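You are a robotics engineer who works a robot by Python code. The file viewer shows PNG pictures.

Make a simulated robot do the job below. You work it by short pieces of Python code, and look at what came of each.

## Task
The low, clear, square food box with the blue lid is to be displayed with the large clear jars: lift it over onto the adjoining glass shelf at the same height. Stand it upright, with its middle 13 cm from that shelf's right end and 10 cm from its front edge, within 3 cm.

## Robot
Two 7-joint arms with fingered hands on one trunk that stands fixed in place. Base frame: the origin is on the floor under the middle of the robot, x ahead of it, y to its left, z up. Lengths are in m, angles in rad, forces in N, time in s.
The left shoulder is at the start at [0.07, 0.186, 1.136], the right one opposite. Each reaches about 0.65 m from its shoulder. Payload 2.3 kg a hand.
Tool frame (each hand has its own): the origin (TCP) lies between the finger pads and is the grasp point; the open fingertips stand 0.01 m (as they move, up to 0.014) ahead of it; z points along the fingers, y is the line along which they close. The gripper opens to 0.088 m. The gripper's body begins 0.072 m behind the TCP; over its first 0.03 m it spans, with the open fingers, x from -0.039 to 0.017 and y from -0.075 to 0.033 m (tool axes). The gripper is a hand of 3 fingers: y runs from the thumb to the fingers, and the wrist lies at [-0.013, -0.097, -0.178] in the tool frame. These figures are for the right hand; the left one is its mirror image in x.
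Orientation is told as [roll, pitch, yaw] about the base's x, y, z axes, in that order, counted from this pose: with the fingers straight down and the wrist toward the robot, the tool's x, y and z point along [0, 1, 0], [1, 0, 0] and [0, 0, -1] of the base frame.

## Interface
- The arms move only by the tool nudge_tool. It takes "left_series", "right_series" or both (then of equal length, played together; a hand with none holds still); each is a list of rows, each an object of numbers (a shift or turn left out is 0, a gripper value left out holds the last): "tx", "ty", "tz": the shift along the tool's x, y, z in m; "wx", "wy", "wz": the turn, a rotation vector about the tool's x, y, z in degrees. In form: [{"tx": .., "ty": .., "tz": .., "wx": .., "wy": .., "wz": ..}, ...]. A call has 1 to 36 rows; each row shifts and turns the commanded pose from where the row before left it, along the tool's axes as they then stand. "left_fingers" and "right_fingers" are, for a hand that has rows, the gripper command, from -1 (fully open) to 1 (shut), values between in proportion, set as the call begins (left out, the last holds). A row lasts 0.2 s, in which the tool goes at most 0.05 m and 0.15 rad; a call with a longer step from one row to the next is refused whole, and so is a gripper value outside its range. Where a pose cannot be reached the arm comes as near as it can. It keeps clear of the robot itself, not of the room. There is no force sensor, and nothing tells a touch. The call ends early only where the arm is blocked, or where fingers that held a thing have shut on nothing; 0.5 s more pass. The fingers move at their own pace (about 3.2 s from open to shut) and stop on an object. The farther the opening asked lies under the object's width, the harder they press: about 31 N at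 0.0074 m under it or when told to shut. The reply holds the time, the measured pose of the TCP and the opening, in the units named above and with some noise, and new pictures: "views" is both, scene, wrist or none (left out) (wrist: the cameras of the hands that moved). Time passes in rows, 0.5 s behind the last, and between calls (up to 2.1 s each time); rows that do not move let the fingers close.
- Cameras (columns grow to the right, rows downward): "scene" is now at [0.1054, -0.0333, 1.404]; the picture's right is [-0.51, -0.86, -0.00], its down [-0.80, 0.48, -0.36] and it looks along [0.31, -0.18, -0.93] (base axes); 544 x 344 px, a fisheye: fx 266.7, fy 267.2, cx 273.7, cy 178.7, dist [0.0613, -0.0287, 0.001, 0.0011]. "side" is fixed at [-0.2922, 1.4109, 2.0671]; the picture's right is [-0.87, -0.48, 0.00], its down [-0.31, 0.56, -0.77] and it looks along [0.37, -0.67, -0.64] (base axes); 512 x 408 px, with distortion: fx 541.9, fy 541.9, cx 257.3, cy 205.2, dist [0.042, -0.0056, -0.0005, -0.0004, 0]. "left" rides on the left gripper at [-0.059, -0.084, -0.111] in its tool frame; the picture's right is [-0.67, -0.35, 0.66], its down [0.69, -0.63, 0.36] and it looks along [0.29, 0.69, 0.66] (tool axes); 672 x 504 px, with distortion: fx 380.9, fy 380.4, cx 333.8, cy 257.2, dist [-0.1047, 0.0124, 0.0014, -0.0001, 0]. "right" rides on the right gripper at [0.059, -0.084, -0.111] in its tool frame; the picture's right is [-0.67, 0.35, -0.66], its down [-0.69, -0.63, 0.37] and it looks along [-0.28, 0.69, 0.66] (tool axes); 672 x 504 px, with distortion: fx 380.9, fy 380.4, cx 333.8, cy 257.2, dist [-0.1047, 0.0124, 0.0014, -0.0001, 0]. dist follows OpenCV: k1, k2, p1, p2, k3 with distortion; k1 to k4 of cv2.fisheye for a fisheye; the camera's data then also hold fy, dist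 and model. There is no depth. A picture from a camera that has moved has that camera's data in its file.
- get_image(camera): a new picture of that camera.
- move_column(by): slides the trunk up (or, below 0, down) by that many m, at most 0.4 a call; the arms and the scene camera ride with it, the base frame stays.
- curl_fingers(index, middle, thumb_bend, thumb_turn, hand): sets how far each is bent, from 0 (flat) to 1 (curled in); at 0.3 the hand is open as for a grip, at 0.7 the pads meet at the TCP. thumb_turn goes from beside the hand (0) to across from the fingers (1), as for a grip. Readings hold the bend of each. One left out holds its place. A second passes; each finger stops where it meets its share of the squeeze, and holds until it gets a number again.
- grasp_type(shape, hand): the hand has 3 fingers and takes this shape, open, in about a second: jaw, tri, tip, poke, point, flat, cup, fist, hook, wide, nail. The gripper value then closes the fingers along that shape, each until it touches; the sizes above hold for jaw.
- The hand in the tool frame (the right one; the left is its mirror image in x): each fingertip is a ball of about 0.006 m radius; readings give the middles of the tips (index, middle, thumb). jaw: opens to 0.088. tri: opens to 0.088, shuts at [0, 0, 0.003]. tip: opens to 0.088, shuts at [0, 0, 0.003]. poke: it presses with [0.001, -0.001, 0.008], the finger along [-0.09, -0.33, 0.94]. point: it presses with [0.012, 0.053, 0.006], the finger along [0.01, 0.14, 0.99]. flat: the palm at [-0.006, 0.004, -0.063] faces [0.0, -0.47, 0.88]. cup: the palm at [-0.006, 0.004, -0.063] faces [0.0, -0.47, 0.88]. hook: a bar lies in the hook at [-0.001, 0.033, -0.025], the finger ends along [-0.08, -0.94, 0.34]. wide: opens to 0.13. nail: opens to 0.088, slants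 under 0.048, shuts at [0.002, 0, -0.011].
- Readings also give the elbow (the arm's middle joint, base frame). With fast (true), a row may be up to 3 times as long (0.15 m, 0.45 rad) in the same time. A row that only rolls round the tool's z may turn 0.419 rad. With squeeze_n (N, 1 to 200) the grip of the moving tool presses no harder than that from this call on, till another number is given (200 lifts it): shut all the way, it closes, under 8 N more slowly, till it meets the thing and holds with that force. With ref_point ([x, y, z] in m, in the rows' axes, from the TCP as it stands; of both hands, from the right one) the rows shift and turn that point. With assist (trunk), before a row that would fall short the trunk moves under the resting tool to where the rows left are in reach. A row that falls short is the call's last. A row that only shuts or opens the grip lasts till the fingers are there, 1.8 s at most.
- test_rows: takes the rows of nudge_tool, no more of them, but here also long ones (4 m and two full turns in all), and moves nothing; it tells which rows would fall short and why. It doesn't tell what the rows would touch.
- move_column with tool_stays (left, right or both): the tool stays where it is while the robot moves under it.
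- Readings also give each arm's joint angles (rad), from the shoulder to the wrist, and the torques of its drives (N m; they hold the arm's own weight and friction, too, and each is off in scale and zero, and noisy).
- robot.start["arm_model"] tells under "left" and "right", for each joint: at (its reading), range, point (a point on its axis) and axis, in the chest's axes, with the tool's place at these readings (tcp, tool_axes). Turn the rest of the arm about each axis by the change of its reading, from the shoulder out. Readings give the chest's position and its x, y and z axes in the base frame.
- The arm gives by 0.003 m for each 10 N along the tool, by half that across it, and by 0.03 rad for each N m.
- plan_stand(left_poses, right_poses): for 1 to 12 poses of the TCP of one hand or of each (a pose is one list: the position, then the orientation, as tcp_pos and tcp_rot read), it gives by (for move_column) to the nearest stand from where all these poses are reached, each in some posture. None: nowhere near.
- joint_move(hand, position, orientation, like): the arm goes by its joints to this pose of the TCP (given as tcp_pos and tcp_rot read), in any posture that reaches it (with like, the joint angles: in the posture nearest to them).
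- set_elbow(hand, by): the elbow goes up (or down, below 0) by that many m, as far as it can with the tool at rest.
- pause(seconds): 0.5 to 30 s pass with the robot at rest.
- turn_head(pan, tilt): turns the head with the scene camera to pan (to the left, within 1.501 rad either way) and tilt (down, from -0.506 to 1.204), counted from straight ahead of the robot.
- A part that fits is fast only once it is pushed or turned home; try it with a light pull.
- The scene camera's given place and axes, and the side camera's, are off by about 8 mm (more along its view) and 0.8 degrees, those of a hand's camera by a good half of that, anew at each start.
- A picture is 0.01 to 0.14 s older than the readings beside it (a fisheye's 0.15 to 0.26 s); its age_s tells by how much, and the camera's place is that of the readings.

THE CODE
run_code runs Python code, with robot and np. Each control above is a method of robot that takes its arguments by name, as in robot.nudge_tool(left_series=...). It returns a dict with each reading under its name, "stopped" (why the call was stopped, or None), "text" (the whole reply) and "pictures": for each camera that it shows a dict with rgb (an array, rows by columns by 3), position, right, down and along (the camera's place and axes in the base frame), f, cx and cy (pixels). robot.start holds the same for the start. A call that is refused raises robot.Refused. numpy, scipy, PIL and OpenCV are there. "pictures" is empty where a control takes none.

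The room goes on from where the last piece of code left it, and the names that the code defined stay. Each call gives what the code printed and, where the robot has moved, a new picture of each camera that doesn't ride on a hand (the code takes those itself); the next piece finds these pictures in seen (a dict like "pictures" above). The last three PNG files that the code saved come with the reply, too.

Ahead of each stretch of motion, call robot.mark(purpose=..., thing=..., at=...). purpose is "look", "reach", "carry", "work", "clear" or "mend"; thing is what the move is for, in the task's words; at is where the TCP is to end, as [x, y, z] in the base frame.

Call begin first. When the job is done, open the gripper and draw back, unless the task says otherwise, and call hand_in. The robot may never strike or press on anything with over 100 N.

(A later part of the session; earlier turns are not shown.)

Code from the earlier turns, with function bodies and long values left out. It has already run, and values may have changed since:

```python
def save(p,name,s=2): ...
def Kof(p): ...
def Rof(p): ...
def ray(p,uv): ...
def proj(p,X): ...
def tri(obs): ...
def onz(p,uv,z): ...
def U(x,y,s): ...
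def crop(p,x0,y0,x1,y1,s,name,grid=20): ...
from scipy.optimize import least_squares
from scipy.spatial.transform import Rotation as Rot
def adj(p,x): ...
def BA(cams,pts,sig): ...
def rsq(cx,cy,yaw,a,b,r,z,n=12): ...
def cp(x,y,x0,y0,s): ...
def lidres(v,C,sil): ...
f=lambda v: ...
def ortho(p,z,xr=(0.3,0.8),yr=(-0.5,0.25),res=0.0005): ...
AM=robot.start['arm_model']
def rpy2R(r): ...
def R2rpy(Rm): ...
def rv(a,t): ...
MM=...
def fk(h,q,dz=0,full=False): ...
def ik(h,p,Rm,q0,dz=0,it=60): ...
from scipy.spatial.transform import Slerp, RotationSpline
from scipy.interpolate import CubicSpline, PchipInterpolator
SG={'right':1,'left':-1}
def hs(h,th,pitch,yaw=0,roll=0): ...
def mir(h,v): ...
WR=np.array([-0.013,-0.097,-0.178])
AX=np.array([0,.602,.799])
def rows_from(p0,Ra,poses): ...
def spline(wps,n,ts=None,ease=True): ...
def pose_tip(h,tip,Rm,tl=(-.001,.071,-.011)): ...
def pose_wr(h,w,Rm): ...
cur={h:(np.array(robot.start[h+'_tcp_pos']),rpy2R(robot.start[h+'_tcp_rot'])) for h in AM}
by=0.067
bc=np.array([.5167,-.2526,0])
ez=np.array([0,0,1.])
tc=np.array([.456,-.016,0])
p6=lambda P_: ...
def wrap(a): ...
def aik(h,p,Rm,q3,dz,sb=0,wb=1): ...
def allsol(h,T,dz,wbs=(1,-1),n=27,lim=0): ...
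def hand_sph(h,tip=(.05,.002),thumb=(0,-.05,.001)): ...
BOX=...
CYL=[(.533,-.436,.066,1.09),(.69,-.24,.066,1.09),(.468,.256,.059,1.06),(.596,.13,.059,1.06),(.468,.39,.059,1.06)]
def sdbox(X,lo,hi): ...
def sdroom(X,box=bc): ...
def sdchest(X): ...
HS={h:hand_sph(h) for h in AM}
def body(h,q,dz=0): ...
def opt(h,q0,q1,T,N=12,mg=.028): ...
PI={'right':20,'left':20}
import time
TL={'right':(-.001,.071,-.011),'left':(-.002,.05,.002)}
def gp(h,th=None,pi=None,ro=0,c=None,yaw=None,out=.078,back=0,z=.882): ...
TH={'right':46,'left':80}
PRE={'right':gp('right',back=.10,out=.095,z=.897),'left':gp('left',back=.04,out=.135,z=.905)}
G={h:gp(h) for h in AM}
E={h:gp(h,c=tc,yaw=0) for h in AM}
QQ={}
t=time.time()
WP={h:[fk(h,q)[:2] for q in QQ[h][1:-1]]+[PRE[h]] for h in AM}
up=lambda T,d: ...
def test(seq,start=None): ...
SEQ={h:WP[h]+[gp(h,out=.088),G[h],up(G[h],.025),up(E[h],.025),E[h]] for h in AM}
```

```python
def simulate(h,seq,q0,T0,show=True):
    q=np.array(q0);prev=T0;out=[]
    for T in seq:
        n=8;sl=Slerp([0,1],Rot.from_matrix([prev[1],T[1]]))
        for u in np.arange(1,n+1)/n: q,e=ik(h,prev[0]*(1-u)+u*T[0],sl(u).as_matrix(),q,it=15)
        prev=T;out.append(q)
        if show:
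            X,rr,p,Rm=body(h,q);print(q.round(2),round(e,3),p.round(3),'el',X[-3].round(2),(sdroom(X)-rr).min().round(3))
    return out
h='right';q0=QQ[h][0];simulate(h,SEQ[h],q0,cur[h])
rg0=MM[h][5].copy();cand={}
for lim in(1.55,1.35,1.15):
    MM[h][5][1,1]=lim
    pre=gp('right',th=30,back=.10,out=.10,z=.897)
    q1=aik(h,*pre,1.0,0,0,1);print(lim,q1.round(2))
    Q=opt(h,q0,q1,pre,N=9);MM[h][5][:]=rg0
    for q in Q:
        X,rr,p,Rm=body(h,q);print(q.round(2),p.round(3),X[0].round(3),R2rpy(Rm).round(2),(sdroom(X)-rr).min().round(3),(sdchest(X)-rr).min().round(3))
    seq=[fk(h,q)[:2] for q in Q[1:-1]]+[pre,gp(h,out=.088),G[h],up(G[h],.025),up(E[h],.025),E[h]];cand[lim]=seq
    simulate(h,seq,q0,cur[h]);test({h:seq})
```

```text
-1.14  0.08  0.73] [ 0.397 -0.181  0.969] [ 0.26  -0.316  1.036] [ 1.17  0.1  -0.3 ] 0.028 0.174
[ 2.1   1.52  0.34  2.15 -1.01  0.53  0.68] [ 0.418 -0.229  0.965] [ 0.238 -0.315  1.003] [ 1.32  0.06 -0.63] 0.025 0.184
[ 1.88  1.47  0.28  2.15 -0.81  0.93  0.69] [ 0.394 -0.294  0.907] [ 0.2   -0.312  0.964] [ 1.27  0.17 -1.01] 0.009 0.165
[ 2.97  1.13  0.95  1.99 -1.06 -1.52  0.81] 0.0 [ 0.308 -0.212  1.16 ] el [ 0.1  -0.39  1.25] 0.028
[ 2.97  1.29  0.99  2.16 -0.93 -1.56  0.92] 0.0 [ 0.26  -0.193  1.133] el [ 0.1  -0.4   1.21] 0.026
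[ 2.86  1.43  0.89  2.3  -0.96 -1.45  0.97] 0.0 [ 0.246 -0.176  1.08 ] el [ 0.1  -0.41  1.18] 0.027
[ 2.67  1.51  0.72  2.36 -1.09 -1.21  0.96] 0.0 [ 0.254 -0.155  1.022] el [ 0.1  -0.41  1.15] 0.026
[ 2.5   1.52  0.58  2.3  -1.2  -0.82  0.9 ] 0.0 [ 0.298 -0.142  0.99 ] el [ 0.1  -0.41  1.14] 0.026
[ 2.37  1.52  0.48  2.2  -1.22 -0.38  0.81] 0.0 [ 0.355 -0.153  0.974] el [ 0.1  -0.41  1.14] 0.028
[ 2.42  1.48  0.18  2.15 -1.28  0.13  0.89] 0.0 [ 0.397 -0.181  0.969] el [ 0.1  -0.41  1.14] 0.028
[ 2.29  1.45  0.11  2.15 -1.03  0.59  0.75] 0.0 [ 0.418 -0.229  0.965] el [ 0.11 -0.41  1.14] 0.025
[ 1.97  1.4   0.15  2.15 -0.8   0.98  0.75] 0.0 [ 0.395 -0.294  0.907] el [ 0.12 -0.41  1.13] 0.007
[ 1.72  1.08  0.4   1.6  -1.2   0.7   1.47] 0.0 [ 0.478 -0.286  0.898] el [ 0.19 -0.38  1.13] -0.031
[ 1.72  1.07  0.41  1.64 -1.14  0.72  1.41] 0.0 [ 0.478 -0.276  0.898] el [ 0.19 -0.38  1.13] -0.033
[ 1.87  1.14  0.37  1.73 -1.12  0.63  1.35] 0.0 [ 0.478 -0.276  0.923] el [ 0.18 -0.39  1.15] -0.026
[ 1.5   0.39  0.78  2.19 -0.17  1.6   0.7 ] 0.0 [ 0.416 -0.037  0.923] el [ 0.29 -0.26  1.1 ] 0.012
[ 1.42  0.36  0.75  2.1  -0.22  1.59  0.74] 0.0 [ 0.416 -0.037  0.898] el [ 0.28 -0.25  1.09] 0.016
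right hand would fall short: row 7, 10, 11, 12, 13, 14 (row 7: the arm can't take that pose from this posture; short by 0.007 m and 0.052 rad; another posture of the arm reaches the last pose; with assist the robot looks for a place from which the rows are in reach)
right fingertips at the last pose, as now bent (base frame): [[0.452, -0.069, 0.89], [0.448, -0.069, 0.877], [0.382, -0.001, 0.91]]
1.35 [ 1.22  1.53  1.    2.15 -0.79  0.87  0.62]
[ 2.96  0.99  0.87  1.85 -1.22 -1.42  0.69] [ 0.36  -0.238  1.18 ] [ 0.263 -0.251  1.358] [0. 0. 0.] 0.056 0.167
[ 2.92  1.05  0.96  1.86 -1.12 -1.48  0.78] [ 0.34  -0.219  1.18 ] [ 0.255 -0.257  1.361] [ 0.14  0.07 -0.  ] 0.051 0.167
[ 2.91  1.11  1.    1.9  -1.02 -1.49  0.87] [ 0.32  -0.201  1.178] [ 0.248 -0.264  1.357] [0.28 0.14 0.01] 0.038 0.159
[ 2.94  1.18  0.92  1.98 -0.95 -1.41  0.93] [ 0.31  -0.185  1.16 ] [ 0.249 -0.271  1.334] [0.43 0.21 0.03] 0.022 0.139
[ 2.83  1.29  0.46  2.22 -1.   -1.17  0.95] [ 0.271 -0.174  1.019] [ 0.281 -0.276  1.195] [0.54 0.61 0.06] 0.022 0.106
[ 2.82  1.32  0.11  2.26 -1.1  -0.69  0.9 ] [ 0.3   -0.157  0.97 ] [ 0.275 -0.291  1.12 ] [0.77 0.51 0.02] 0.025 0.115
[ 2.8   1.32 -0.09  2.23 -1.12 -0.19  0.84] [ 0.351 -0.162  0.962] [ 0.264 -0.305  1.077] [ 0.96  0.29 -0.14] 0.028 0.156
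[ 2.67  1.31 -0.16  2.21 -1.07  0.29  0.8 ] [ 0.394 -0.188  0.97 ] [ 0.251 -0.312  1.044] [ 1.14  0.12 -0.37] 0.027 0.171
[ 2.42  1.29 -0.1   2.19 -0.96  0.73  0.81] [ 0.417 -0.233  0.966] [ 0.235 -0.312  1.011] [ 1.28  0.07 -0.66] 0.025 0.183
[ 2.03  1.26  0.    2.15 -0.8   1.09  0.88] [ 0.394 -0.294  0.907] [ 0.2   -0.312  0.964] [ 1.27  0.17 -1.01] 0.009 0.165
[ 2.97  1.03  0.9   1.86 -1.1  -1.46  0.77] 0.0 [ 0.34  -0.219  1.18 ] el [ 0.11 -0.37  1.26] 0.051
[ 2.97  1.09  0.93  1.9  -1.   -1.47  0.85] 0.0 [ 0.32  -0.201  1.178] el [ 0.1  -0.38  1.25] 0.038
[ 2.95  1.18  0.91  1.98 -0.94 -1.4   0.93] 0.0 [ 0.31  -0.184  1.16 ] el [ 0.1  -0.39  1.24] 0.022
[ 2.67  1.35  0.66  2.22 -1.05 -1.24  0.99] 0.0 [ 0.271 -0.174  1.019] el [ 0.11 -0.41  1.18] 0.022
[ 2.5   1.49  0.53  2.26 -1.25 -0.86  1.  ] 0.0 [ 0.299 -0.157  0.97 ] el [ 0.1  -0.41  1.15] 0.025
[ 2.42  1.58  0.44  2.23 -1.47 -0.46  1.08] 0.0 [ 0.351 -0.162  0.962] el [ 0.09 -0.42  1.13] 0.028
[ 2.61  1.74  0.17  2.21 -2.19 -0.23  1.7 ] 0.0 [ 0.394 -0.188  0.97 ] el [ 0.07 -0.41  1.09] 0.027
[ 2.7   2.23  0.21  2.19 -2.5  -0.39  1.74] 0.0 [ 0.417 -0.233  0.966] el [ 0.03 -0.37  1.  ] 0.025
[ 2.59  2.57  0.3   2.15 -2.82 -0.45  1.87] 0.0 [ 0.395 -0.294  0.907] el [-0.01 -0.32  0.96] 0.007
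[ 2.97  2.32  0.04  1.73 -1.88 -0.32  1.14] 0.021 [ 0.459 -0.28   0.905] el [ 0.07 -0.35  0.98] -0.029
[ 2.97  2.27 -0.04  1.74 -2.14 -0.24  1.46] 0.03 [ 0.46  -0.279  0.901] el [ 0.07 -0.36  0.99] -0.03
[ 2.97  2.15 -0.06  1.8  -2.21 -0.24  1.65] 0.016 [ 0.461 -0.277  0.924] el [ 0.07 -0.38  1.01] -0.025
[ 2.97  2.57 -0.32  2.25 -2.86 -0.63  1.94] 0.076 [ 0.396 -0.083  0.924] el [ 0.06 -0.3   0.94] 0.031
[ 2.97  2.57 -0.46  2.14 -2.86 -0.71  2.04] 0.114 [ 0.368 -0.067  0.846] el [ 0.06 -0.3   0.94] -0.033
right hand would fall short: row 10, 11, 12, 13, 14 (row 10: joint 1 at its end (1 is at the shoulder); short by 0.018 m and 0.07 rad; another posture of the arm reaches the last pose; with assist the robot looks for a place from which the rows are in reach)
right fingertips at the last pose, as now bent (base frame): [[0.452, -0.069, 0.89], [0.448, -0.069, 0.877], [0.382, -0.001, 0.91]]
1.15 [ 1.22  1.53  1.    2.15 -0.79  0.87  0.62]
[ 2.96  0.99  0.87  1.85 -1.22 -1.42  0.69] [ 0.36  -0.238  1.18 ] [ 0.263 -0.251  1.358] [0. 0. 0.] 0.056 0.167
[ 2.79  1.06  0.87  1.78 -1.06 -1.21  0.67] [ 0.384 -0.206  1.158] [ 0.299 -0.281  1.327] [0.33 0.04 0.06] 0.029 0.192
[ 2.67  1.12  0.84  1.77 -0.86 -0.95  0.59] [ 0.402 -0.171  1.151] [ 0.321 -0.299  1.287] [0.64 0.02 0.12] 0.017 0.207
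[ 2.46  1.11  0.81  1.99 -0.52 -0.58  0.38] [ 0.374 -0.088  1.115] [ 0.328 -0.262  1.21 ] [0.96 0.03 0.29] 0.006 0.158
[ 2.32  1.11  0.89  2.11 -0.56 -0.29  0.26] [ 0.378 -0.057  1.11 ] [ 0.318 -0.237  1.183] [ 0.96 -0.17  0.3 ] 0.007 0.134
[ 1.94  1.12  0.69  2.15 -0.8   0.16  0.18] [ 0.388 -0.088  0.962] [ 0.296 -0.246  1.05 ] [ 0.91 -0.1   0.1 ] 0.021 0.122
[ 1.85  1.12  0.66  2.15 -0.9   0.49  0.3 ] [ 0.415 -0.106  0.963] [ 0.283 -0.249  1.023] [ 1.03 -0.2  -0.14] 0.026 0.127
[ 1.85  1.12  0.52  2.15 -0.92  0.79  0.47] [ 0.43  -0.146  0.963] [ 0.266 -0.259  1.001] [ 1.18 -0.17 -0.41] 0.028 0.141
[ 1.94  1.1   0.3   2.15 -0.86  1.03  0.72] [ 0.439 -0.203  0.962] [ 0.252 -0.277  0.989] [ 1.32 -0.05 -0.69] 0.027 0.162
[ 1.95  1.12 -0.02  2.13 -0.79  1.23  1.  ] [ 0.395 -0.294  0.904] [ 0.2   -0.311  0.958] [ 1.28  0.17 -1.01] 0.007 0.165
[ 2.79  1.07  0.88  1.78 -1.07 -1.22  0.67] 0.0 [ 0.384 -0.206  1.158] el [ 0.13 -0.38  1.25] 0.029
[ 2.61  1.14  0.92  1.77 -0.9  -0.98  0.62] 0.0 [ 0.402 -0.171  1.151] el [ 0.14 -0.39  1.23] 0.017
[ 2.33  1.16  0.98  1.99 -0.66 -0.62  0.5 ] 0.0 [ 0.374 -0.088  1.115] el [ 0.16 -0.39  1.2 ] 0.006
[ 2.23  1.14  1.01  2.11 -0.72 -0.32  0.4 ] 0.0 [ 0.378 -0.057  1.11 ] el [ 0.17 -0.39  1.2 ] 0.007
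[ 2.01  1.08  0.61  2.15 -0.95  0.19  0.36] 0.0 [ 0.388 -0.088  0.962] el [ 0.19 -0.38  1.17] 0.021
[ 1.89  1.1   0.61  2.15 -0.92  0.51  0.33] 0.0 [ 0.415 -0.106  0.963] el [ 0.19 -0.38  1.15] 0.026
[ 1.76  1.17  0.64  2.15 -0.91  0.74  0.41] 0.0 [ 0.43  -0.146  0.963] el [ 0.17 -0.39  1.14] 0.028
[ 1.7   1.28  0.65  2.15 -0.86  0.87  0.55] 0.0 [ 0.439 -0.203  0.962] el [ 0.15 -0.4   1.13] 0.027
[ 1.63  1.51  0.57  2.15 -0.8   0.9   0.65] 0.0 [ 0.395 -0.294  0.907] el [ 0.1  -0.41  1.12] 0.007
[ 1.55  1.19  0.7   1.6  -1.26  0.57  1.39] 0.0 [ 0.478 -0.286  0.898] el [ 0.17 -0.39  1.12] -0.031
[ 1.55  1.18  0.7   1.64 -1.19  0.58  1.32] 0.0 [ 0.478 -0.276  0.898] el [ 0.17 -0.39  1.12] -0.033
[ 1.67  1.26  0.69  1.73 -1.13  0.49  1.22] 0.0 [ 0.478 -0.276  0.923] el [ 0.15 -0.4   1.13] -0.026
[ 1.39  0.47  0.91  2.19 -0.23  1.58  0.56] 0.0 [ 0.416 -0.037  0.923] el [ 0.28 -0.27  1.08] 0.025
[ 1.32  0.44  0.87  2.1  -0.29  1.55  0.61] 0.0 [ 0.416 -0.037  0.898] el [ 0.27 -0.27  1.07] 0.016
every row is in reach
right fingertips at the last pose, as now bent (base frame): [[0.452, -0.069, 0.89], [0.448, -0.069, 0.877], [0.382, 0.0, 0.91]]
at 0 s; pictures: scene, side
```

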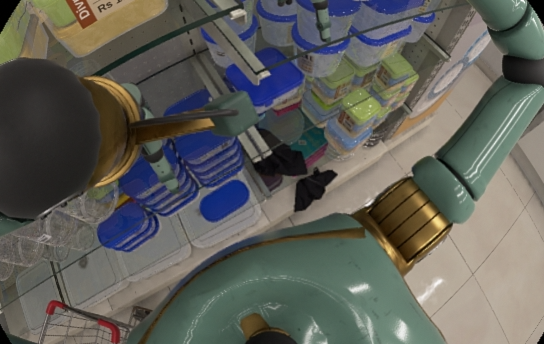

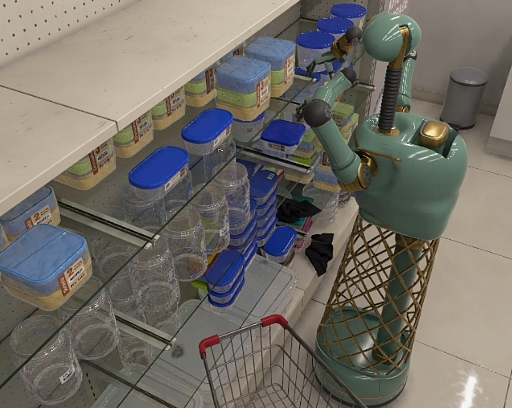

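```python
def nullv(h,q):
    P_,R_,ps,As=fk(h,q);J=np.r_[np.cross(As,P_-ps).T,.2*As.T]
    n=np.array([(-1)**i*np.linalg.det(np.delete(J,i,1)) for i in range(7)]);return n/np.linalg.norm(n)
def opt2(h,Qi,T,mg=.028,w5=4,nf=40,wj=1.0):
    N=len(Qi)-1;q0=Qi[0];rg=MM[h][5];cache={}
    def kn(q):
        k=q.tobytes()
        if k not in cache:
            X,rr,p,Rm=body(h,q);cache[k]=(p,Rm,np.r_[np.minimum(sdroom(X,None)-rr-mg,0)*60,np.minimum(sdbox(X,bc+[-.075,-.08,.85],bc+[.075,.08,.918])-rr-.015,0)*60,w5*(q[4]+1.57)*np.exp(-(q[5]/.4)**2)],nullv(h,q))
        return cache[k]
    def res(v):
        Q=np.vstack([q0,v.reshape(N,7)]);dQ=np.diff(Q,axis=0);B=[kn(q) for q in Q]
        ps=np.array([b[0] for b in B]);Rs=Rot.from_matrix([b[1] for b in B]);n=np.array([b[3] for b in B]);sg=np.sign((n[1:]*n[:-1]).sum(1))[:,None]
        r=[dQ.ravel()*wj,np.diff(Q,2,axis=0).ravel()*3,np.diff(ps,axis=0).ravel()*14,np.diff(ps,2,axis=0).ravel()*20,(Rs[1:]*Rs[:-1].inv()).as_rotvec().ravel()*3,((n[1:]*sg+n[:-1])*dQ).sum(1)*8]
        r+=[b[2] for b in B[1:]]+[(ps[-1]-T[0])*300,Rot.from_matrix(B[-1][1]@T[1].T).as_rotvec()*60];return np.concatenate(r)
    lo=np.tile(rg[:,0]+.02,N);hi=np.tile(rg[:,1]-.02,N)
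    s=least_squares(res,np.clip(Qi[1:].ravel(),lo+1e-3,hi-1e-3),bounds=(lo,hi),max_nfev=nf)
    return np.vstack([q0,s.x.reshape(N,7)])
h='right';simulate(h,SEQ[h][:10],q0,cur[h])
PRE[h]=gp(h,back=.085,out=.105,z=.915)
Qi=CubicSpline(np.linspace(0,1,10),QQ[h])(np.linspace(0,1,15))
t=time.time();Q=opt2(h,Qi,PRE[h]);print(time.time()-t)
for q in Q:
    X,rr,p,Rm=body(h,q);print(q.round(2),p.round(3),X[0].round(3),R2rpy(Rm).round(2),(sdroom(X)-rr).min().round(3))
seq=[fk(h,q)[:2] for q in Q[1:-1]]+[PRE[h],gp(h,out=.088),G[h],up(G[h],.025),up(E[h],.025),E[h]]
print(np.round(simulate(h,seq,q0,cur[h],False),2)[6:]);test({h:seq});
```

```text
[ 2.97  1.3   1.03  2.03 -1.18 -1.63  0.82] 0.0 [ 0.305 -0.244  1.158] el [ 0.1  -0.4   1.21] 0.028
[ 2.97  1.6   1.16  2.2  -1.14 -1.8   0.93] 0.0 [ 0.259 -0.253  1.127] el [ 0.08 -0.42  1.15] 0.026
[ 2.95  1.86  1.18  2.3  -1.2  -1.85  1.  ] 0.0 [ 0.25  -0.259  1.094] el [ 0.07 -0.41  1.09] 0.027
[ 2.89  2.07  1.14  2.34 -1.33 -1.81  1.02] 0.0 [ 0.262 -0.263  1.061] el [ 0.06 -0.4   1.05] 0.027
[ 2.84  2.22  1.02  2.31 -1.5  -1.68  1.01] 0.0 [ 0.29  -0.268  1.029] el [ 0.04 -0.38  1.01] 0.028
[ 2.82  2.38  0.9   2.27 -1.67 -1.51  0.99] 0.0 [ 0.321 -0.273  0.999] el [ 0.03 -0.36  0.99] 0.047
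[ 2.82  2.56  0.79  2.21 -1.82 -1.33  0.95] 0.0 [ 0.347 -0.279  0.969] el [ 0.03 -0.33  0.96] 0.056
[ 2.66  2.57  0.65  2.11 -1.81 -0.91  0.95] 0.0 [ 0.367 -0.286  0.94 ] el [ 0.   -0.32  0.96] 0.027
[ 2.6   2.57  0.52  1.97 -1.67 -0.59  0.83] 0.0 [ 0.379 -0.3    0.913] el [-0.01 -0.32  0.97] 0.014
[ 2.97  2.5   0.25  1.65 -1.87 -0.54  0.96] 0.04 [ 0.45  -0.312  0.881] el [ 0.06 -0.33  0.95] -0.003
3.4131596088409424
[ 2.96  0.99  0.87  1.85 -1.22 -1.42  0.69] [ 0.36  -0.238  1.18 ] [ 0.263 -0.251  1.358] [0. 0. 0.] 0.056
[ 2.95  1.08  0.9   1.84 -1.06 -1.45  0.63] [ 0.337 -0.222  1.175] [ 0.26  -0.271  1.357] [0.15 0.09 0.11] 0.045
[ 2.94  1.18  0.93  1.87 -0.92 -1.48  0.58] [ 0.31 -0.21  1.17] [ 0.254 -0.292  1.348] [0.31 0.14 0.23] 0.036
[ 2.93  1.3   0.93  1.91 -0.81 -1.5   0.54] [ 0.284 -0.201  1.161] [ 0.25  -0.311  1.329] [0.46 0.17 0.36] 0.026
[ 2.89  1.43  0.91  1.98 -0.73 -1.51  0.51] [ 0.262 -0.195  1.14 ] [ 0.254 -0.327  1.295] [0.62 0.21 0.47] 0.027
[ 2.82  1.57  0.85  2.04 -0.7  -1.49  0.46] [ 0.246 -0.191  1.111] [ 0.261 -0.34   1.248] [0.78 0.25 0.55] 0.026
[ 2.73  1.69  0.76  2.07 -0.72 -1.45  0.42] [ 0.243 -0.188  1.077] [ 0.268 -0.352  1.194] [0.94 0.27 0.57] 0.026
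[ 2.65  1.8   0.67  2.05 -0.77 -1.35  0.38] [ 0.256 -0.188  1.045] [ 0.269 -0.366  1.143] [1.07 0.28 0.5 ] 0.026
[ 2.6   1.88  0.61  2.02 -0.83 -1.21  0.38] [ 0.28  -0.192  1.02 ] [ 0.265 -0.376  1.105] [1.15 0.27 0.34] 0.036
[ 2.55  1.96  0.57  2.01 -0.9  -1.05  0.41] [ 0.307 -0.2    0.999] [ 0.255 -0.381  1.075] [1.21 0.27 0.16] 0.05
[ 2.5   2.02  0.56  2.02 -1.   -0.86  0.5 ] [ 0.333 -0.212  0.981] [ 0.244 -0.38   1.052] [ 1.24  0.28 -0.05] 0.05
[ 2.42  2.05  0.55  2.05 -1.12 -0.65  0.64] [ 0.354 -0.229  0.966] [ 0.232 -0.376  1.036] [ 1.25  0.3  -0.26] 0.042
[ 2.32  2.04  0.54  2.07 -1.29 -0.41  0.83] [ 0.372 -0.252  0.952] [ 0.222 -0.37   1.021] [ 1.26  0.3  -0.47] 0.024
[ 2.22  1.99  0.51  2.05 -1.48 -0.15  1.08] [ 0.385 -0.278  0.941] [ 0.215 -0.369  1.004] [ 1.28  0.28 -0.64] 0.013
[ 2.11  1.88  0.47  1.96 -1.69  0.12  1.35] [ 0.394 -0.308  0.931] [ 0.212 -0.38   0.986] [ 1.32  0.25 -0.74] 0.006
[[ 2.68  1.81  0.65  2.05 -0.78 -1.36  0.39]
 [ 2.64  1.9   0.59  2.02 -0.85 -1.23  0.39]
 [ 2.59  1.98  0.56  2.01 -0.93 -1.07  0.44]
 [ 2.54  2.05  0.55  2.02 -1.03 -0.89  0.52]
 [ 2.46  2.09  0.54  2.05 -1.17 -0.69  0.67]
 [ 2.38  2.09  0.53  2.07 -1.34 -0.46  0.86]
 [ 2.32  2.08  0.48  2.05 -1.56 -0.25  1.1 ]
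 [ 2.41  2.15  0.42  1.95 -1.48 -0.21  0.95]
 [ 2.97  2.46  0.21  1.65 -1.85 -0.5   0.99]
 [ 2.97  2.48  0.2   1.69 -1.9  -0.5   1.03]
 [ 2.97  2.26  0.06  1.8  -2.05 -0.39  1.4 ]
 [ 2.97  2.57 -0.32  2.25 -2.86 -0.63  1.94]
 [ 2.97  2.57 -0.46  2.14 -2.86 -0.71  2.04]]
right hand would fall short: row 15, 16, 17, 18, 19 (row 15: joint 1 at its end (1 is at the shoulder); short by 0.032 m and 0.0 rad; another posture of the arm reaches the last pose; with assist the robot looks for a place from which the rows are in reach)
right fingertips at the last pose, as now bent (base frame): [[0.452, -0.068, 0.89], [0.448, -0.068, 0.877], [0.383, 0.0, 0.91]]
at 0 s; pictures: scene, side
```

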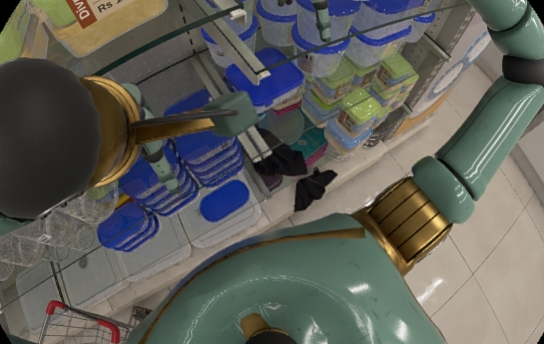

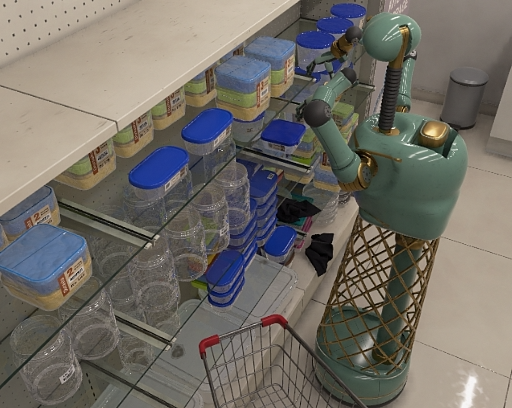

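```python
h='right'
HSw=hand_sph(h,tip=(.074,-.014),thumb=(0,-.082,-.025));HSj=hand_sph(h)
PRE[h]=gp(h,th=38,back=.105,out=.10,z=.91)
qpre=aik(h,*PRE[h],0.6,0,0,1);print(qpre.round(2),fk(h,qpre)[2][3])
def opt3(Qi,q1,mg=.03,M=6):
    N=len(Qi)-1;rg=MM[h][5];cache={}
    def kn(q,w):
        k=q.tobytes()+bytes([w])
        if k not in cache:
            HS[h]=HSw if w else HSj
            X,rr,p,Rm=body(h,q);cache[k]=(p,Rm,np.minimum(sdroom(X,None)-rr-mg,0)*80,nullv(h,q))
        return cache[k]
    def full(v):
        Q=np.vstack([q0,v.reshape(N,7)]);return np.vstack([Q,np.linspace(Q[-1],q1,M+1)[1:]])
    def res(v):
        Q=full(v);dQ=np.diff(Q,axis=0);B=[kn(q,i>=N) for i,q in enumerate(Q)]
        ps=np.array([b[0] for b in B]);Rs=Rot.from_matrix([b[1] for b in B]);n=np.array([b[3] for b in B]);sg=np.sign((n[1:]*n[:-1]).sum(1))[:,None]
        r=[(dQ*[1,2.5,1,1,1,1,1]).ravel(),np.diff(Q[:N+1],2,axis=0).ravel()*3,np.diff(ps,axis=0).ravel()*14,np.diff(ps,2,axis=0).ravel()*20,(Rs[1:]*Rs[:-1].inv()).as_rotvec().ravel()*4,((n[1:]*sg+n[:-1])*dQ).sum(1)[:N]*8]
        r+=[b[2] for b in B[1:]];return np.concatenate(r)
    lo=np.tile(rg[:,0]+.02,N);hi=np.tile(rg[:,1]-.02,N)
    s=least_squares(res,np.clip(Qi[1:].ravel(),lo+1e-3,hi-1e-3),bounds=(lo,hi),max_nfev=50);return full(s.x)
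Q3=opt3(Q[:8],qpre)
for i,q in enumerate(Q3):
    HS[h]=HSw if i>=7 else HSj
    X,rr,p,Rm=body(h,q);print(q.round(2),p.round(3),X[0].round(3),R2rpy(Rm).round(2),(sdroom(X)-rr).min().round(3))
HS[h]=HSj
S1={'right':spline([cur[h]]+[fk(h,q)[:2] for q in Q3[1:8]],18),'left':spline([cur['left']]+WP['left'],18)}
for k in S1: print(k);simulate(k,S1[k],QQ[k][0],cur[k])
test(S1)
HS[h]=HSw;simulate(h,[gp(h,out=.09),G[h],up(G[h],.025),up(E[h],.025),E[h]],qpre,PRE[h]);HS[h]=HSj
```

```text
[ 1.77  1.77  0.6   2.13 -0.99  0.48  0.69] [ 0.04150982 -0.41326207  1.11141352]
[ 2.96  0.99  0.87  1.85 -1.22 -1.42  0.69] [ 0.36  -0.238  1.18 ] [ 0.263 -0.251  1.358] [0. 0. 0.] 0.056
[ 2.95  1.11  0.9   1.81 -1.06 -1.47  0.6 ] [ 0.338 -0.232  1.178] [ 0.261 -0.286  1.358] [0.19 0.08 0.1 ] 0.048
[ 2.94  1.24  0.93  1.79 -0.92 -1.53  0.54] [ 0.313 -0.23   1.174] [ 0.256 -0.321  1.347] [0.37 0.13 0.21] 0.04
[ 2.95  1.41  0.94  1.81 -0.83 -1.61  0.51] [ 0.285 -0.234  1.164] [ 0.248 -0.354  1.323] [0.55 0.16 0.31] 0.028
[ 2.95  1.61  0.94  1.87 -0.8  -1.69  0.52] [ 0.26  -0.241  1.141] [ 0.239 -0.382  1.286] [0.69 0.19 0.38] 0.029
[ 2.91  1.82  0.94  1.93 -0.84 -1.75  0.53] [ 0.245 -0.248  1.106] [ 0.233 -0.403  1.237] [0.82 0.22 0.39] 0.029
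[ 2.83  1.99  0.91  1.94 -0.93 -1.73  0.51] [ 0.248 -0.252  1.068] [ 0.232 -0.418  1.183] [0.94 0.24 0.34] 0.026
[ 2.79  2.11  0.84  1.92 -1.03 -1.61  0.49] [ 0.273 -0.254  1.036] [ 0.233 -0.427  1.135] [1.04 0.24 0.21] 0.031
[ 2.62  2.05  0.8   1.95 -1.02 -1.26  0.53] [ 0.312 -0.245  1.027] [ 0.24  -0.414  1.114] [1.12 0.23 0.04] 0.029
[ 2.45  1.99  0.76  1.99 -1.02 -0.91  0.56] [ 0.346 -0.243  1.012] [ 0.243 -0.4    1.088] [ 1.18  0.23 -0.13] 0.036
[ 2.28  1.94  0.72  2.02 -1.01 -0.56  0.59] [ 0.372 -0.248  0.993] [ 0.24  -0.386  1.061] [ 1.23  0.23 -0.31] 0.037
[ 2.11  1.88  0.68  2.06 -1.   -0.21  0.63] [ 0.388 -0.26   0.97 ] [ 0.231 -0.372  1.032] [ 1.26  0.23 -0.5 ] 0.021
[ 1.94  1.83  0.64  2.09 -1.    0.14  0.66] [ 0.392 -0.277  0.947] [ 0.215 -0.358  1.005] [ 1.28  0.22 -0.68] -0.0
[ 1.77  1.77  0.6   2.13 -0.99  0.48  0.69] [ 0.383 -0.298  0.925] [ 0.194 -0.345  0.98 ] [ 1.29  0.21 -0.87] 0.027
right
[ 2.96  1.02  0.87  1.84 -1.19 -1.43  0.67] 0.0 [ 0.357 -0.237  1.179] el [ 0.11 -0.37  1.27] 0.054
[ 2.96  1.04  0.88  1.83 -1.14 -1.44  0.65] 0.0 [ 0.351 -0.235  1.179] el [ 0.11 -0.38  1.26] 0.052
[ 2.96  1.07  0.89  1.82 -1.09 -1.45  0.62] 0.0 [ 0.345 -0.233  1.179] el [ 0.11 -0.38  1.26] 0.05
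[ 2.96  1.11  0.89  1.8  -1.04 -1.47  0.59] 0.0 [ 0.337 -0.232  1.178] el [ 0.11 -0.38  1.25] 0.048
[ 2.96  1.16  0.9   1.79 -0.99 -1.49  0.56] 0.0 [ 0.327 -0.231  1.177] el [ 0.1  -0.39  1.24] 0.045
[ 2.96  1.22  0.9   1.79 -0.94 -1.52  0.54] 0.0 [ 0.317 -0.23   1.175] el [ 0.1  -0.39  1.23] 0.041
[ 2.96  1.28  0.9   1.79 -0.89 -1.55  0.52] 0.0 [ 0.305 -0.231  1.173] el [ 0.1  -0.4   1.22] 0.037
[ 2.97  1.36  0.91  1.8  -0.84 -1.58  0.51] 0.0 [ 0.292 -0.232  1.168] el [ 0.09 -0.41  1.2 ] 0.031
[ 2.97  1.45  0.92  1.82 -0.81 -1.62  0.51] 0.0 [ 0.278 -0.235  1.16 ] el [ 0.09 -0.41  1.18] 0.026
[ 2.97  1.56  0.92  1.86 -0.81 -1.67  0.52] 0.0 [ 0.264 -0.239  1.147] el [ 0.09 -0.42  1.15] 0.027
[ 2.96  1.68  0.92  1.89 -0.81 -1.72  0.53] 0.0 [ 0.253 -0.243  1.13 ] el [ 0.08 -0.42  1.13] 0.026
[ 2.94  1.8   0.92  1.93 -0.84 -1.75  0.54] 0.0 [ 0.245 -0.247  1.11 ] el [ 0.08 -0.41  1.1 ] 0.028
[ 2.9   1.89  0.91  1.93 -0.88 -1.75  0.53] 0.0 [ 0.246 -0.25   1.091] el [ 0.07 -0.41  1.08] 0.027
[ 2.87  1.97  0.9   1.94 -0.92 -1.75  0.52] 0.0 [ 0.247 -0.252  1.073] el [ 0.06 -0.4   1.06] 0.027
[ 2.84  2.04  0.89  1.95 -0.96 -1.73  0.52] 0.0 [ 0.251 -0.253  1.06 ] el [ 0.06 -0.4   1.05] 0.026
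[ 2.83  2.08  0.88  1.94 -1.   -1.7   0.51] 0.0 [ 0.258 -0.253  1.049] el [ 0.05 -0.39  1.04] 0.027
[ 2.82  2.11  0.85  1.93 -1.02 -1.66  0.51] 0.0 [ 0.266 -0.254  1.042] el [ 0.05 -0.39  1.03] 0.029
[ 2.82  2.12  0.83  1.92 -1.04 -1.63  0.51] 0.0 [ 0.273 -0.254  1.036] el [ 0.05 -0.39  1.03] 0.031
left
[ 2.6   0.31  1.58  1.98  1.96  1.51 -1.44] 0.0 [0.28  0.001 1.154] el [0.19 0.23 1.33] 0.015
[ 2.57  0.31  1.56  2.04  1.92  1.44 -1.36] 0.0 [ 0.283 -0.006  1.139] el [0.19 0.23 1.33] 0.021
[ 2.54  0.32  1.53  2.09  1.86  1.37 -1.26] 0.0 [ 0.287 -0.013  1.125] el [0.2  0.24 1.32] 0.028
[ 2.49  0.34  1.5   2.14  1.78  1.29 -1.16] 0.0 [ 0.296 -0.02   1.112] el [0.21 0.24 1.31] 0.029
[ 2.44  0.36  1.45  2.18  1.67  1.2  -1.05] 0.0 [ 0.306 -0.028  1.099] el [0.21 0.24 1.31] 0.036
[ 2.38  0.37  1.4   2.22  1.54  1.12 -0.93] 0.0 [ 0.317 -0.036  1.085] el [0.22 0.25 1.29] 0.048
[ 2.31  0.38  1.35  2.24  1.38  1.05 -0.79] 0.0 [ 0.329 -0.045  1.071] el [0.24 0.25 1.28] 0.049
[ 2.22  0.39  1.3   2.26  1.2   1.   -0.64] 0.0 [ 0.341 -0.054  1.056] el [0.25 0.25 1.26] 0.053
[ 2.1   0.39  1.27  2.25  1.    0.97 -0.5 ] 0.0 [ 0.353 -0.064  1.04 ] el [0.26 0.25 1.24] 0.036
[ 1.97  0.39  1.25  2.23  0.8   0.96 -0.37] 0.0 [ 0.364 -0.074  1.025] el [0.28 0.25 1.21] 0.023
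[ 1.83  0.39  1.25  2.19  0.6   0.95 -0.26] 0.0 [ 0.375 -0.084  1.009] el [0.28 0.25 1.18] 0.023
[ 1.68  0.38  1.25  2.13  0.41  0.95 -0.16] 0.0 [ 0.385 -0.094  0.994] el [0.29 0.25 1.15] 0.04
[ 1.54  0.36  1.26  2.07  0.24  0.93 -0.07] 0.0 [ 0.394 -0.103  0.979] el [0.29 0.25 1.12] 0.065
[1.41 0.35 1.28 1.99 0.07 0.91 0.01] 0.0 [ 0.402 -0.111  0.966] el [0.29 0.24 1.09] 0.07
[ 1.29  0.33  1.31  1.9  -0.08  0.88  0.09] 0.0 [ 0.409 -0.118  0.953] el [0.28 0.24 1.07] 0.059
[ 1.19  0.3   1.34  1.82 -0.22  0.85  0.18] 0.0 [ 0.415 -0.123  0.942] el [0.28 0.23 1.05] 0.052
[ 1.1   0.28  1.36  1.74 -0.34  0.82  0.25] 0.0 [ 0.419 -0.127  0.932] el [0.27 0.23 1.03] 0.046
[ 1.03  0.25  1.39  1.67 -0.44  0.79  0.32] 0.0 [ 0.422 -0.13   0.924] el [0.26 0.22 1.02] 0.036
every row is in reach
left fingertips at the last pose, as now bent (base frame): [[0.469, -0.12, 0.912], [0.465, -0.121, 0.899], [0.376, -0.142, 0.941]]
right fingertips at the last pose, as now bent (base frame): [[0.319, -0.239, 1.028], [0.318, -0.246, 1.016], [0.225, -0.263, 1.048]]
[ 1.63  1.15  0.57  1.59 -1.25  0.62  1.44] 0.0 [ 0.479 -0.288  0.898] el [ 0.18 -0.39  1.12] -0.03
[ 1.63  1.14  0.57  1.64 -1.17  0.64  1.36] 0.0 [ 0.478 -0.276  0.898] el [ 0.18 -0.39  1.12] -0.03
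[ 1.77  1.22  0.55  1.73 -1.13  0.54  1.27] 0.0 [ 0.478 -0.276  0.923] el [ 0.16 -0.4   1.13] -0.012
[ 1.44  0.44  0.85  2.19 -0.2   1.59  0.62] 0.0 [ 0.416 -0.037  0.923] el [ 0.28 -0.27  1.09] 0.018
[ 1.37  0.41  0.82  2.1  -0.26  1.57  0.66] 0.0 [ 0.416 -0.037  0.898] el [ 0.28 -0.26  1.08] 0.014
at 0 s; pictures: scene, side
```

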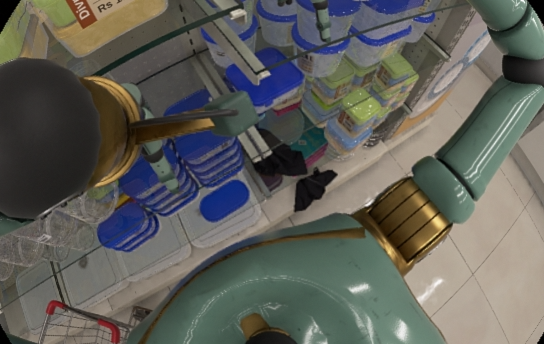

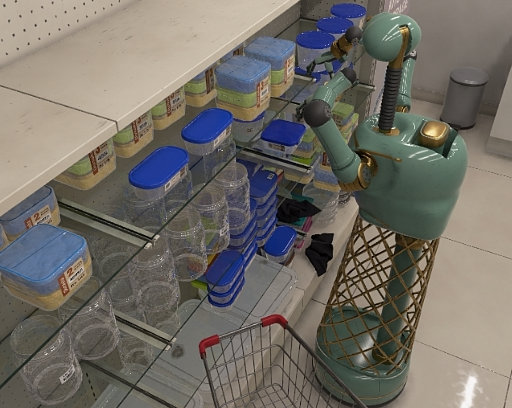

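```python
def show(r):
    print('stopped:',r['stopped'],'t',r['time'],'chest',r.get('chest position'))
    for h in AM:
        if h+'_tcp_pos' in r: print(h,r[h+'_tcp_pos'],r[h+'_tcp_rot'],'err',(np.array(r[h+'_tcp_pos'])-cur[h][0]).round(4),'\n  q',r[h+'_joint angles'],'el',r[h+'_elbow'],'\n  tau',r[h+'_joint torques'],'bend',r[h+'_bend'],r[h+'_fingertips'])
def go(seq,**kw):
    r=robot.nudge_tool(**{h+'_series':rows_from(*cur[h],seq[h]) for h in seq},**kw)
    for h in seq: cur[h]=seq[h][-1] if not r['stopped'] else (np.array(r[h+'_tcp_pos']),rpy2R(r[h+'_tcp_rot']))
    show(r);return r
robot.mark(purpose='reach',thing='square food box with the blue lid',at=[float(x) for x in S1['left'][-1][0]])
r1=go(S1,views='wrist');print(r1['text'][:300])
P1={c:robot.get_image(camera=c)['pictures'][c] for c in('left','right','scene','side')}
save(P1['left'],'left.png',2);save(P1['right'],'right.png',2);save(P1['scene'],'scene.png',3)
```

```text
stopped: None t 4.6 chest [0.0046, -0.0029, 1.1362]
left [0.4223, -0.1311, 0.9242] [-1.504, 0.344, 0.253] err [-0.0001 -0.0007  0.0004] 
  q [1.077, 0.26, 1.335, 1.705, -0.438, 0.831, 0.372] el [0.2645, 0.2228, 1.0223] 
  tau [3.48, -0.21, 2.56, 0.99, -0.35, 0.14, -0.07] bend [0.3, 0.3, 0.3, 0.97] [[-0.0049, 0.0488, 0.0013], [0.0086, 0.0505, 0.0032], [-0.0003, -0.0505, 0.0009]]
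right [0.2712, -0.2533, 1.0375] [1.04, 0.24, 0.218] err [-0.0016  0.0009  0.0011] 
  q [2.464, 2.007, 1.002, 1.951, -0.904, -1.45, 0.403] el [0.0318, -0.3997, 1.0679] 
  tau [1.35, -3.45, 2.84, 0.79, 0.38, 0.32, 0.0] bend [0.3, 0.3, 0.3, 0.97] [[0.0055, 0.049, 0.002], [-0.0085, 0.0505, 0.0034], [-0.0006, -0.0504, 0.0008]]
time: 4.6
left_tcp_pos: [0.4223, -0.1311, 0.9242]
left_tcp_rot: [-1.504, 0.344, 0.253]
left_opening: 0.0877
left_shape: jaw
left_bend: [0.3, 0.3, 0.3, 0.97]
left_fingertips: [[-0.0049, 0.0488, 0.0013], [0.0086, 0.0505, 0.0032], [-0.0003, -0.0505, 0.0009]]
left_joint angles: [1.077, 0.26, 1.335, 1.70
at 5 s; pictures: scene, side, left.png, right.png, scene.png
```

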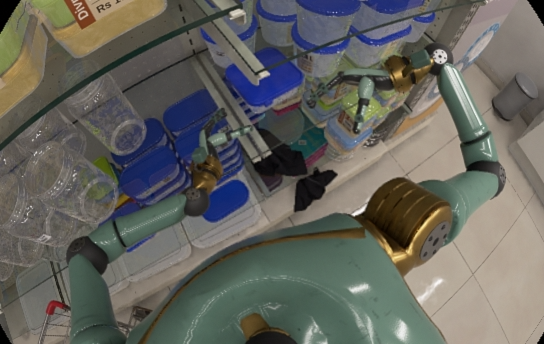

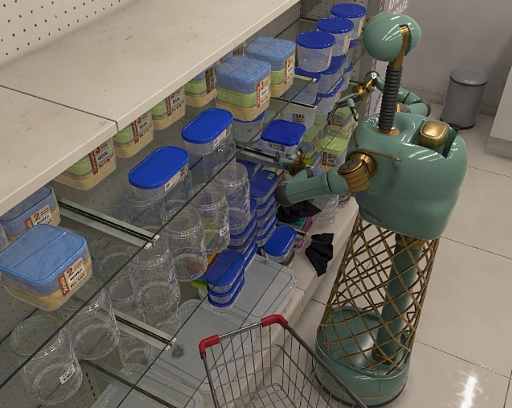

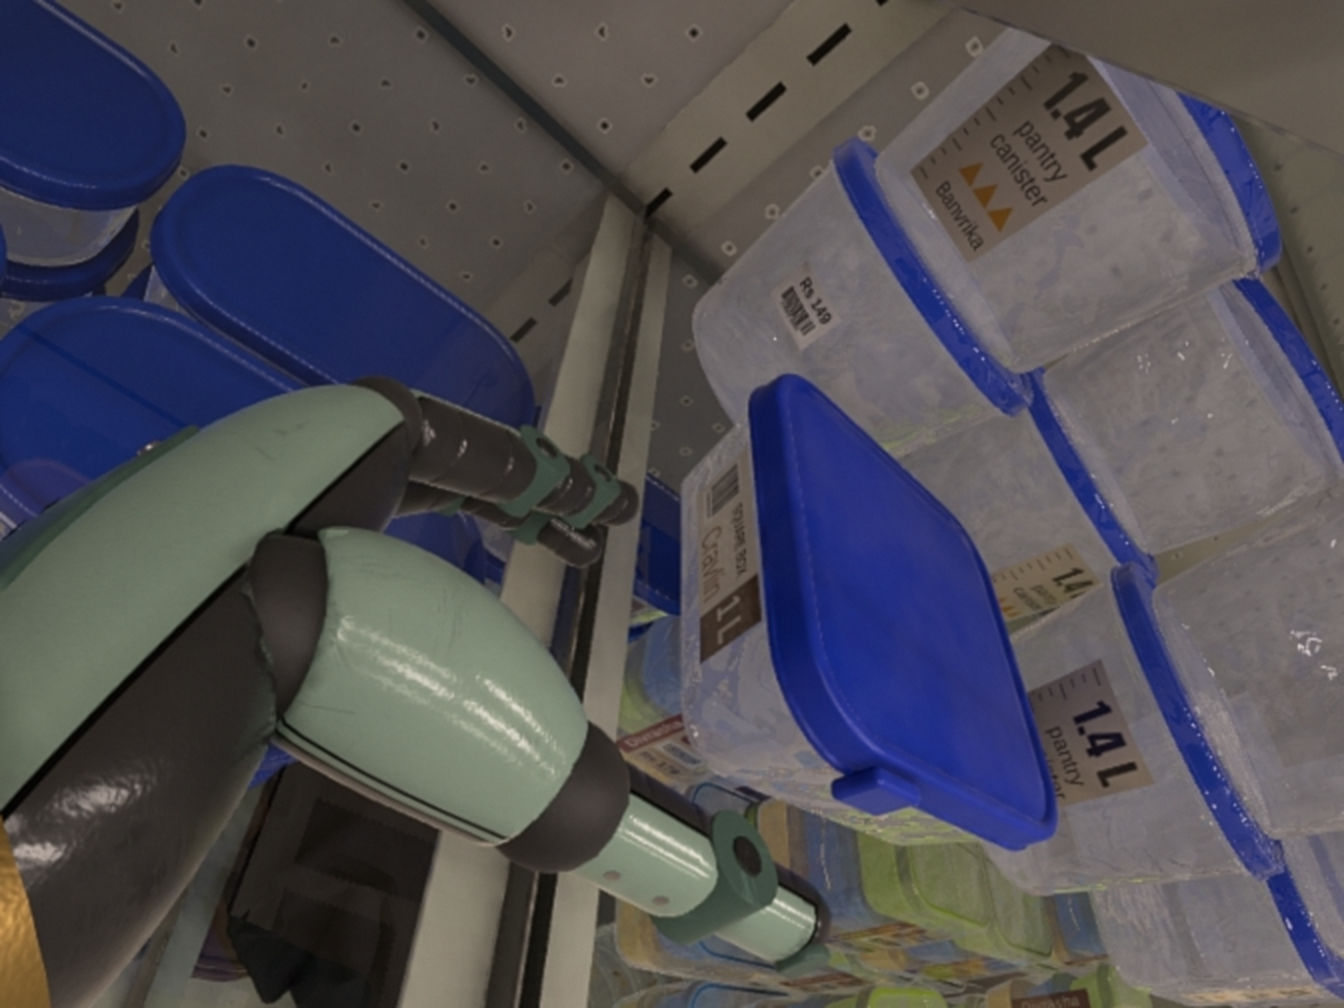

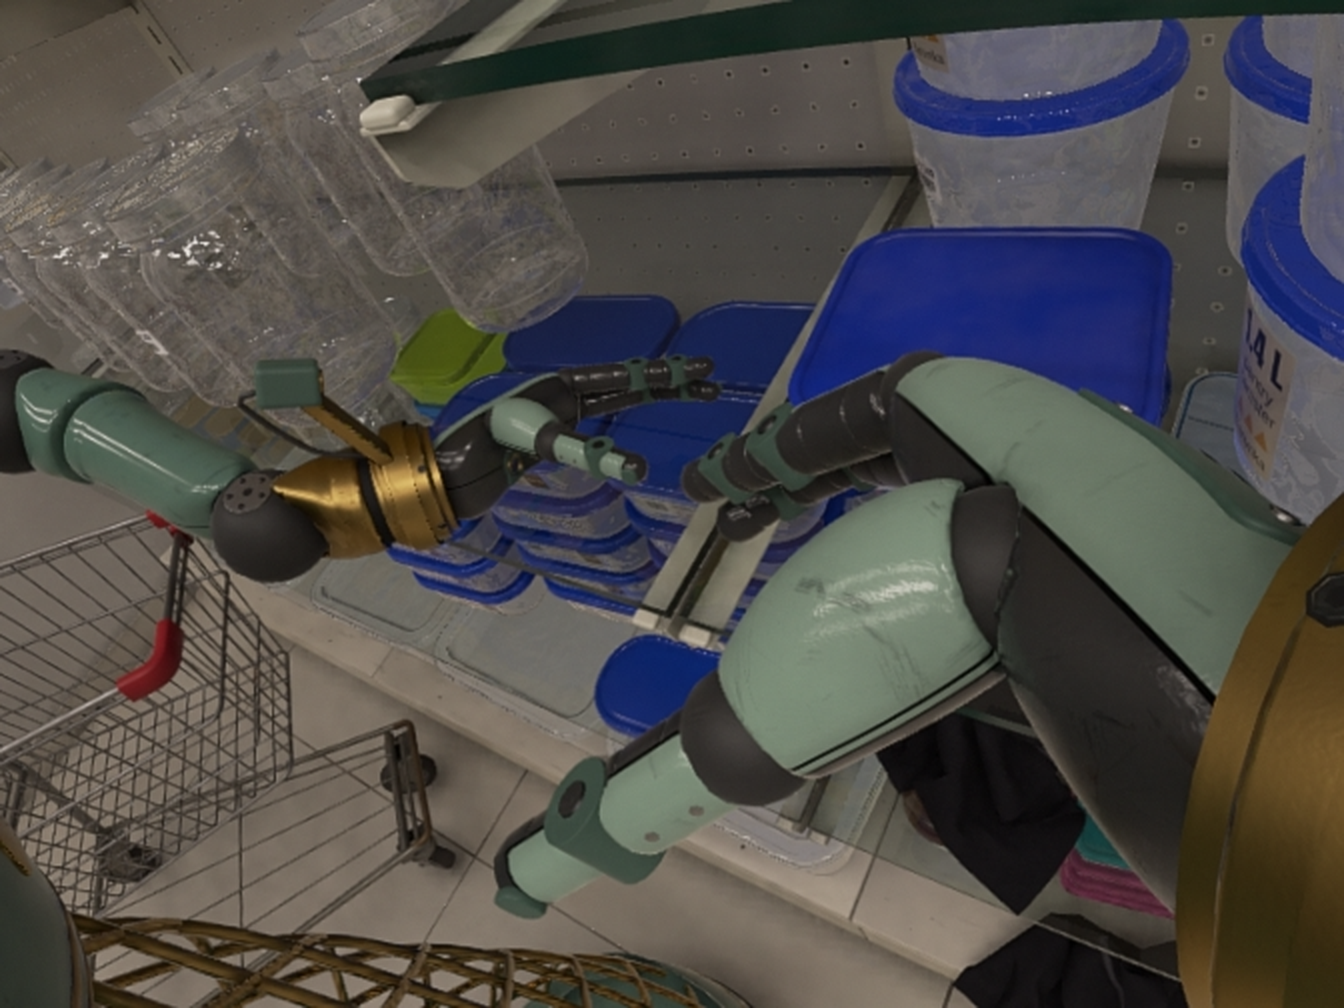

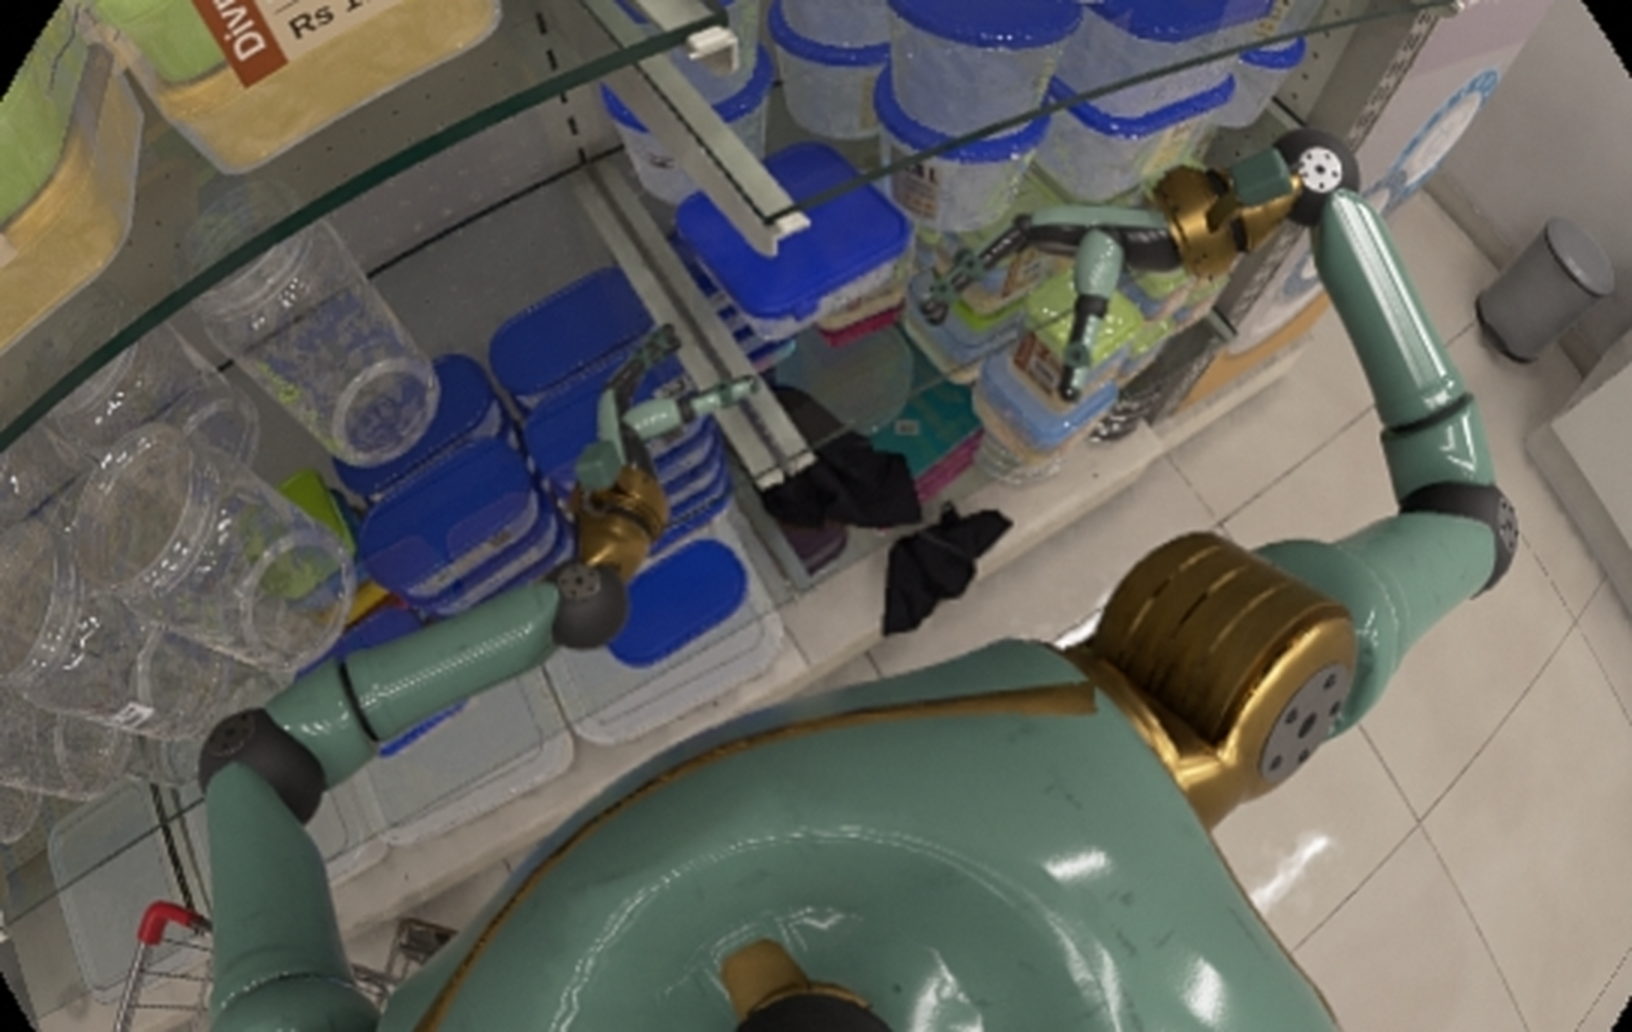

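```python
crop(P1['left'],320,170,550,440,5,'a.png',20)
crop(P1['right'],290,80,672,340,4,'b.png',20)
crop(P1['left'],290,60,440,200,7,'c.png',20)
h='right'
for th,back,out,z,pi in[(46,.105,.10,.91,20),(38,.105,.10,.91,20),(46,.06,.10,.95,10),(55,.08,.09,.95,10),(30,.06,.10,.95,10)]:
    pre=gp(h,th=th,pi=pi,back=back,out=out,z=z)
    seq=spline([cur[h],pre,gp(h,out=.09)],20)+[up(G[h],.025),up(E[h],.025),E[h]];test({h:seq})
```

```text
every row is in reach
right fingertips at the last pose, as now bent (base frame): [[0.451, -0.069, 0.89], [0.448, -0.069, 0.876], [0.382, -0.001, 0.91]]
every row is in reach
right fingertips at the last pose, as now bent (base frame): [[0.451, -0.069, 0.89], [0.448, -0.069, 0.876], [0.382, -0.001, 0.91]]
every row is in reach
right fingertips at the last pose, as now bent (base frame): [[0.452, -0.069, 0.89], [0.448, -0.069, 0.877], [0.382, -0.001, 0.91]]
every row is in reach
right fingertips at the last pose, as now bent (base frame): [[0.451, -0.069, 0.89], [0.448, -0.069, 0.876], [0.382, -0.001, 0.91]]
every row is in reach
right fingertips at the last pose, as now bent (base frame): [[0.451, -0.069, 0.89], [0.448, -0.069, 0.876], [0.382, -0.001, 0.91]]
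at 5 s; pictures: scene, side, a.png, b.png, c.png
```

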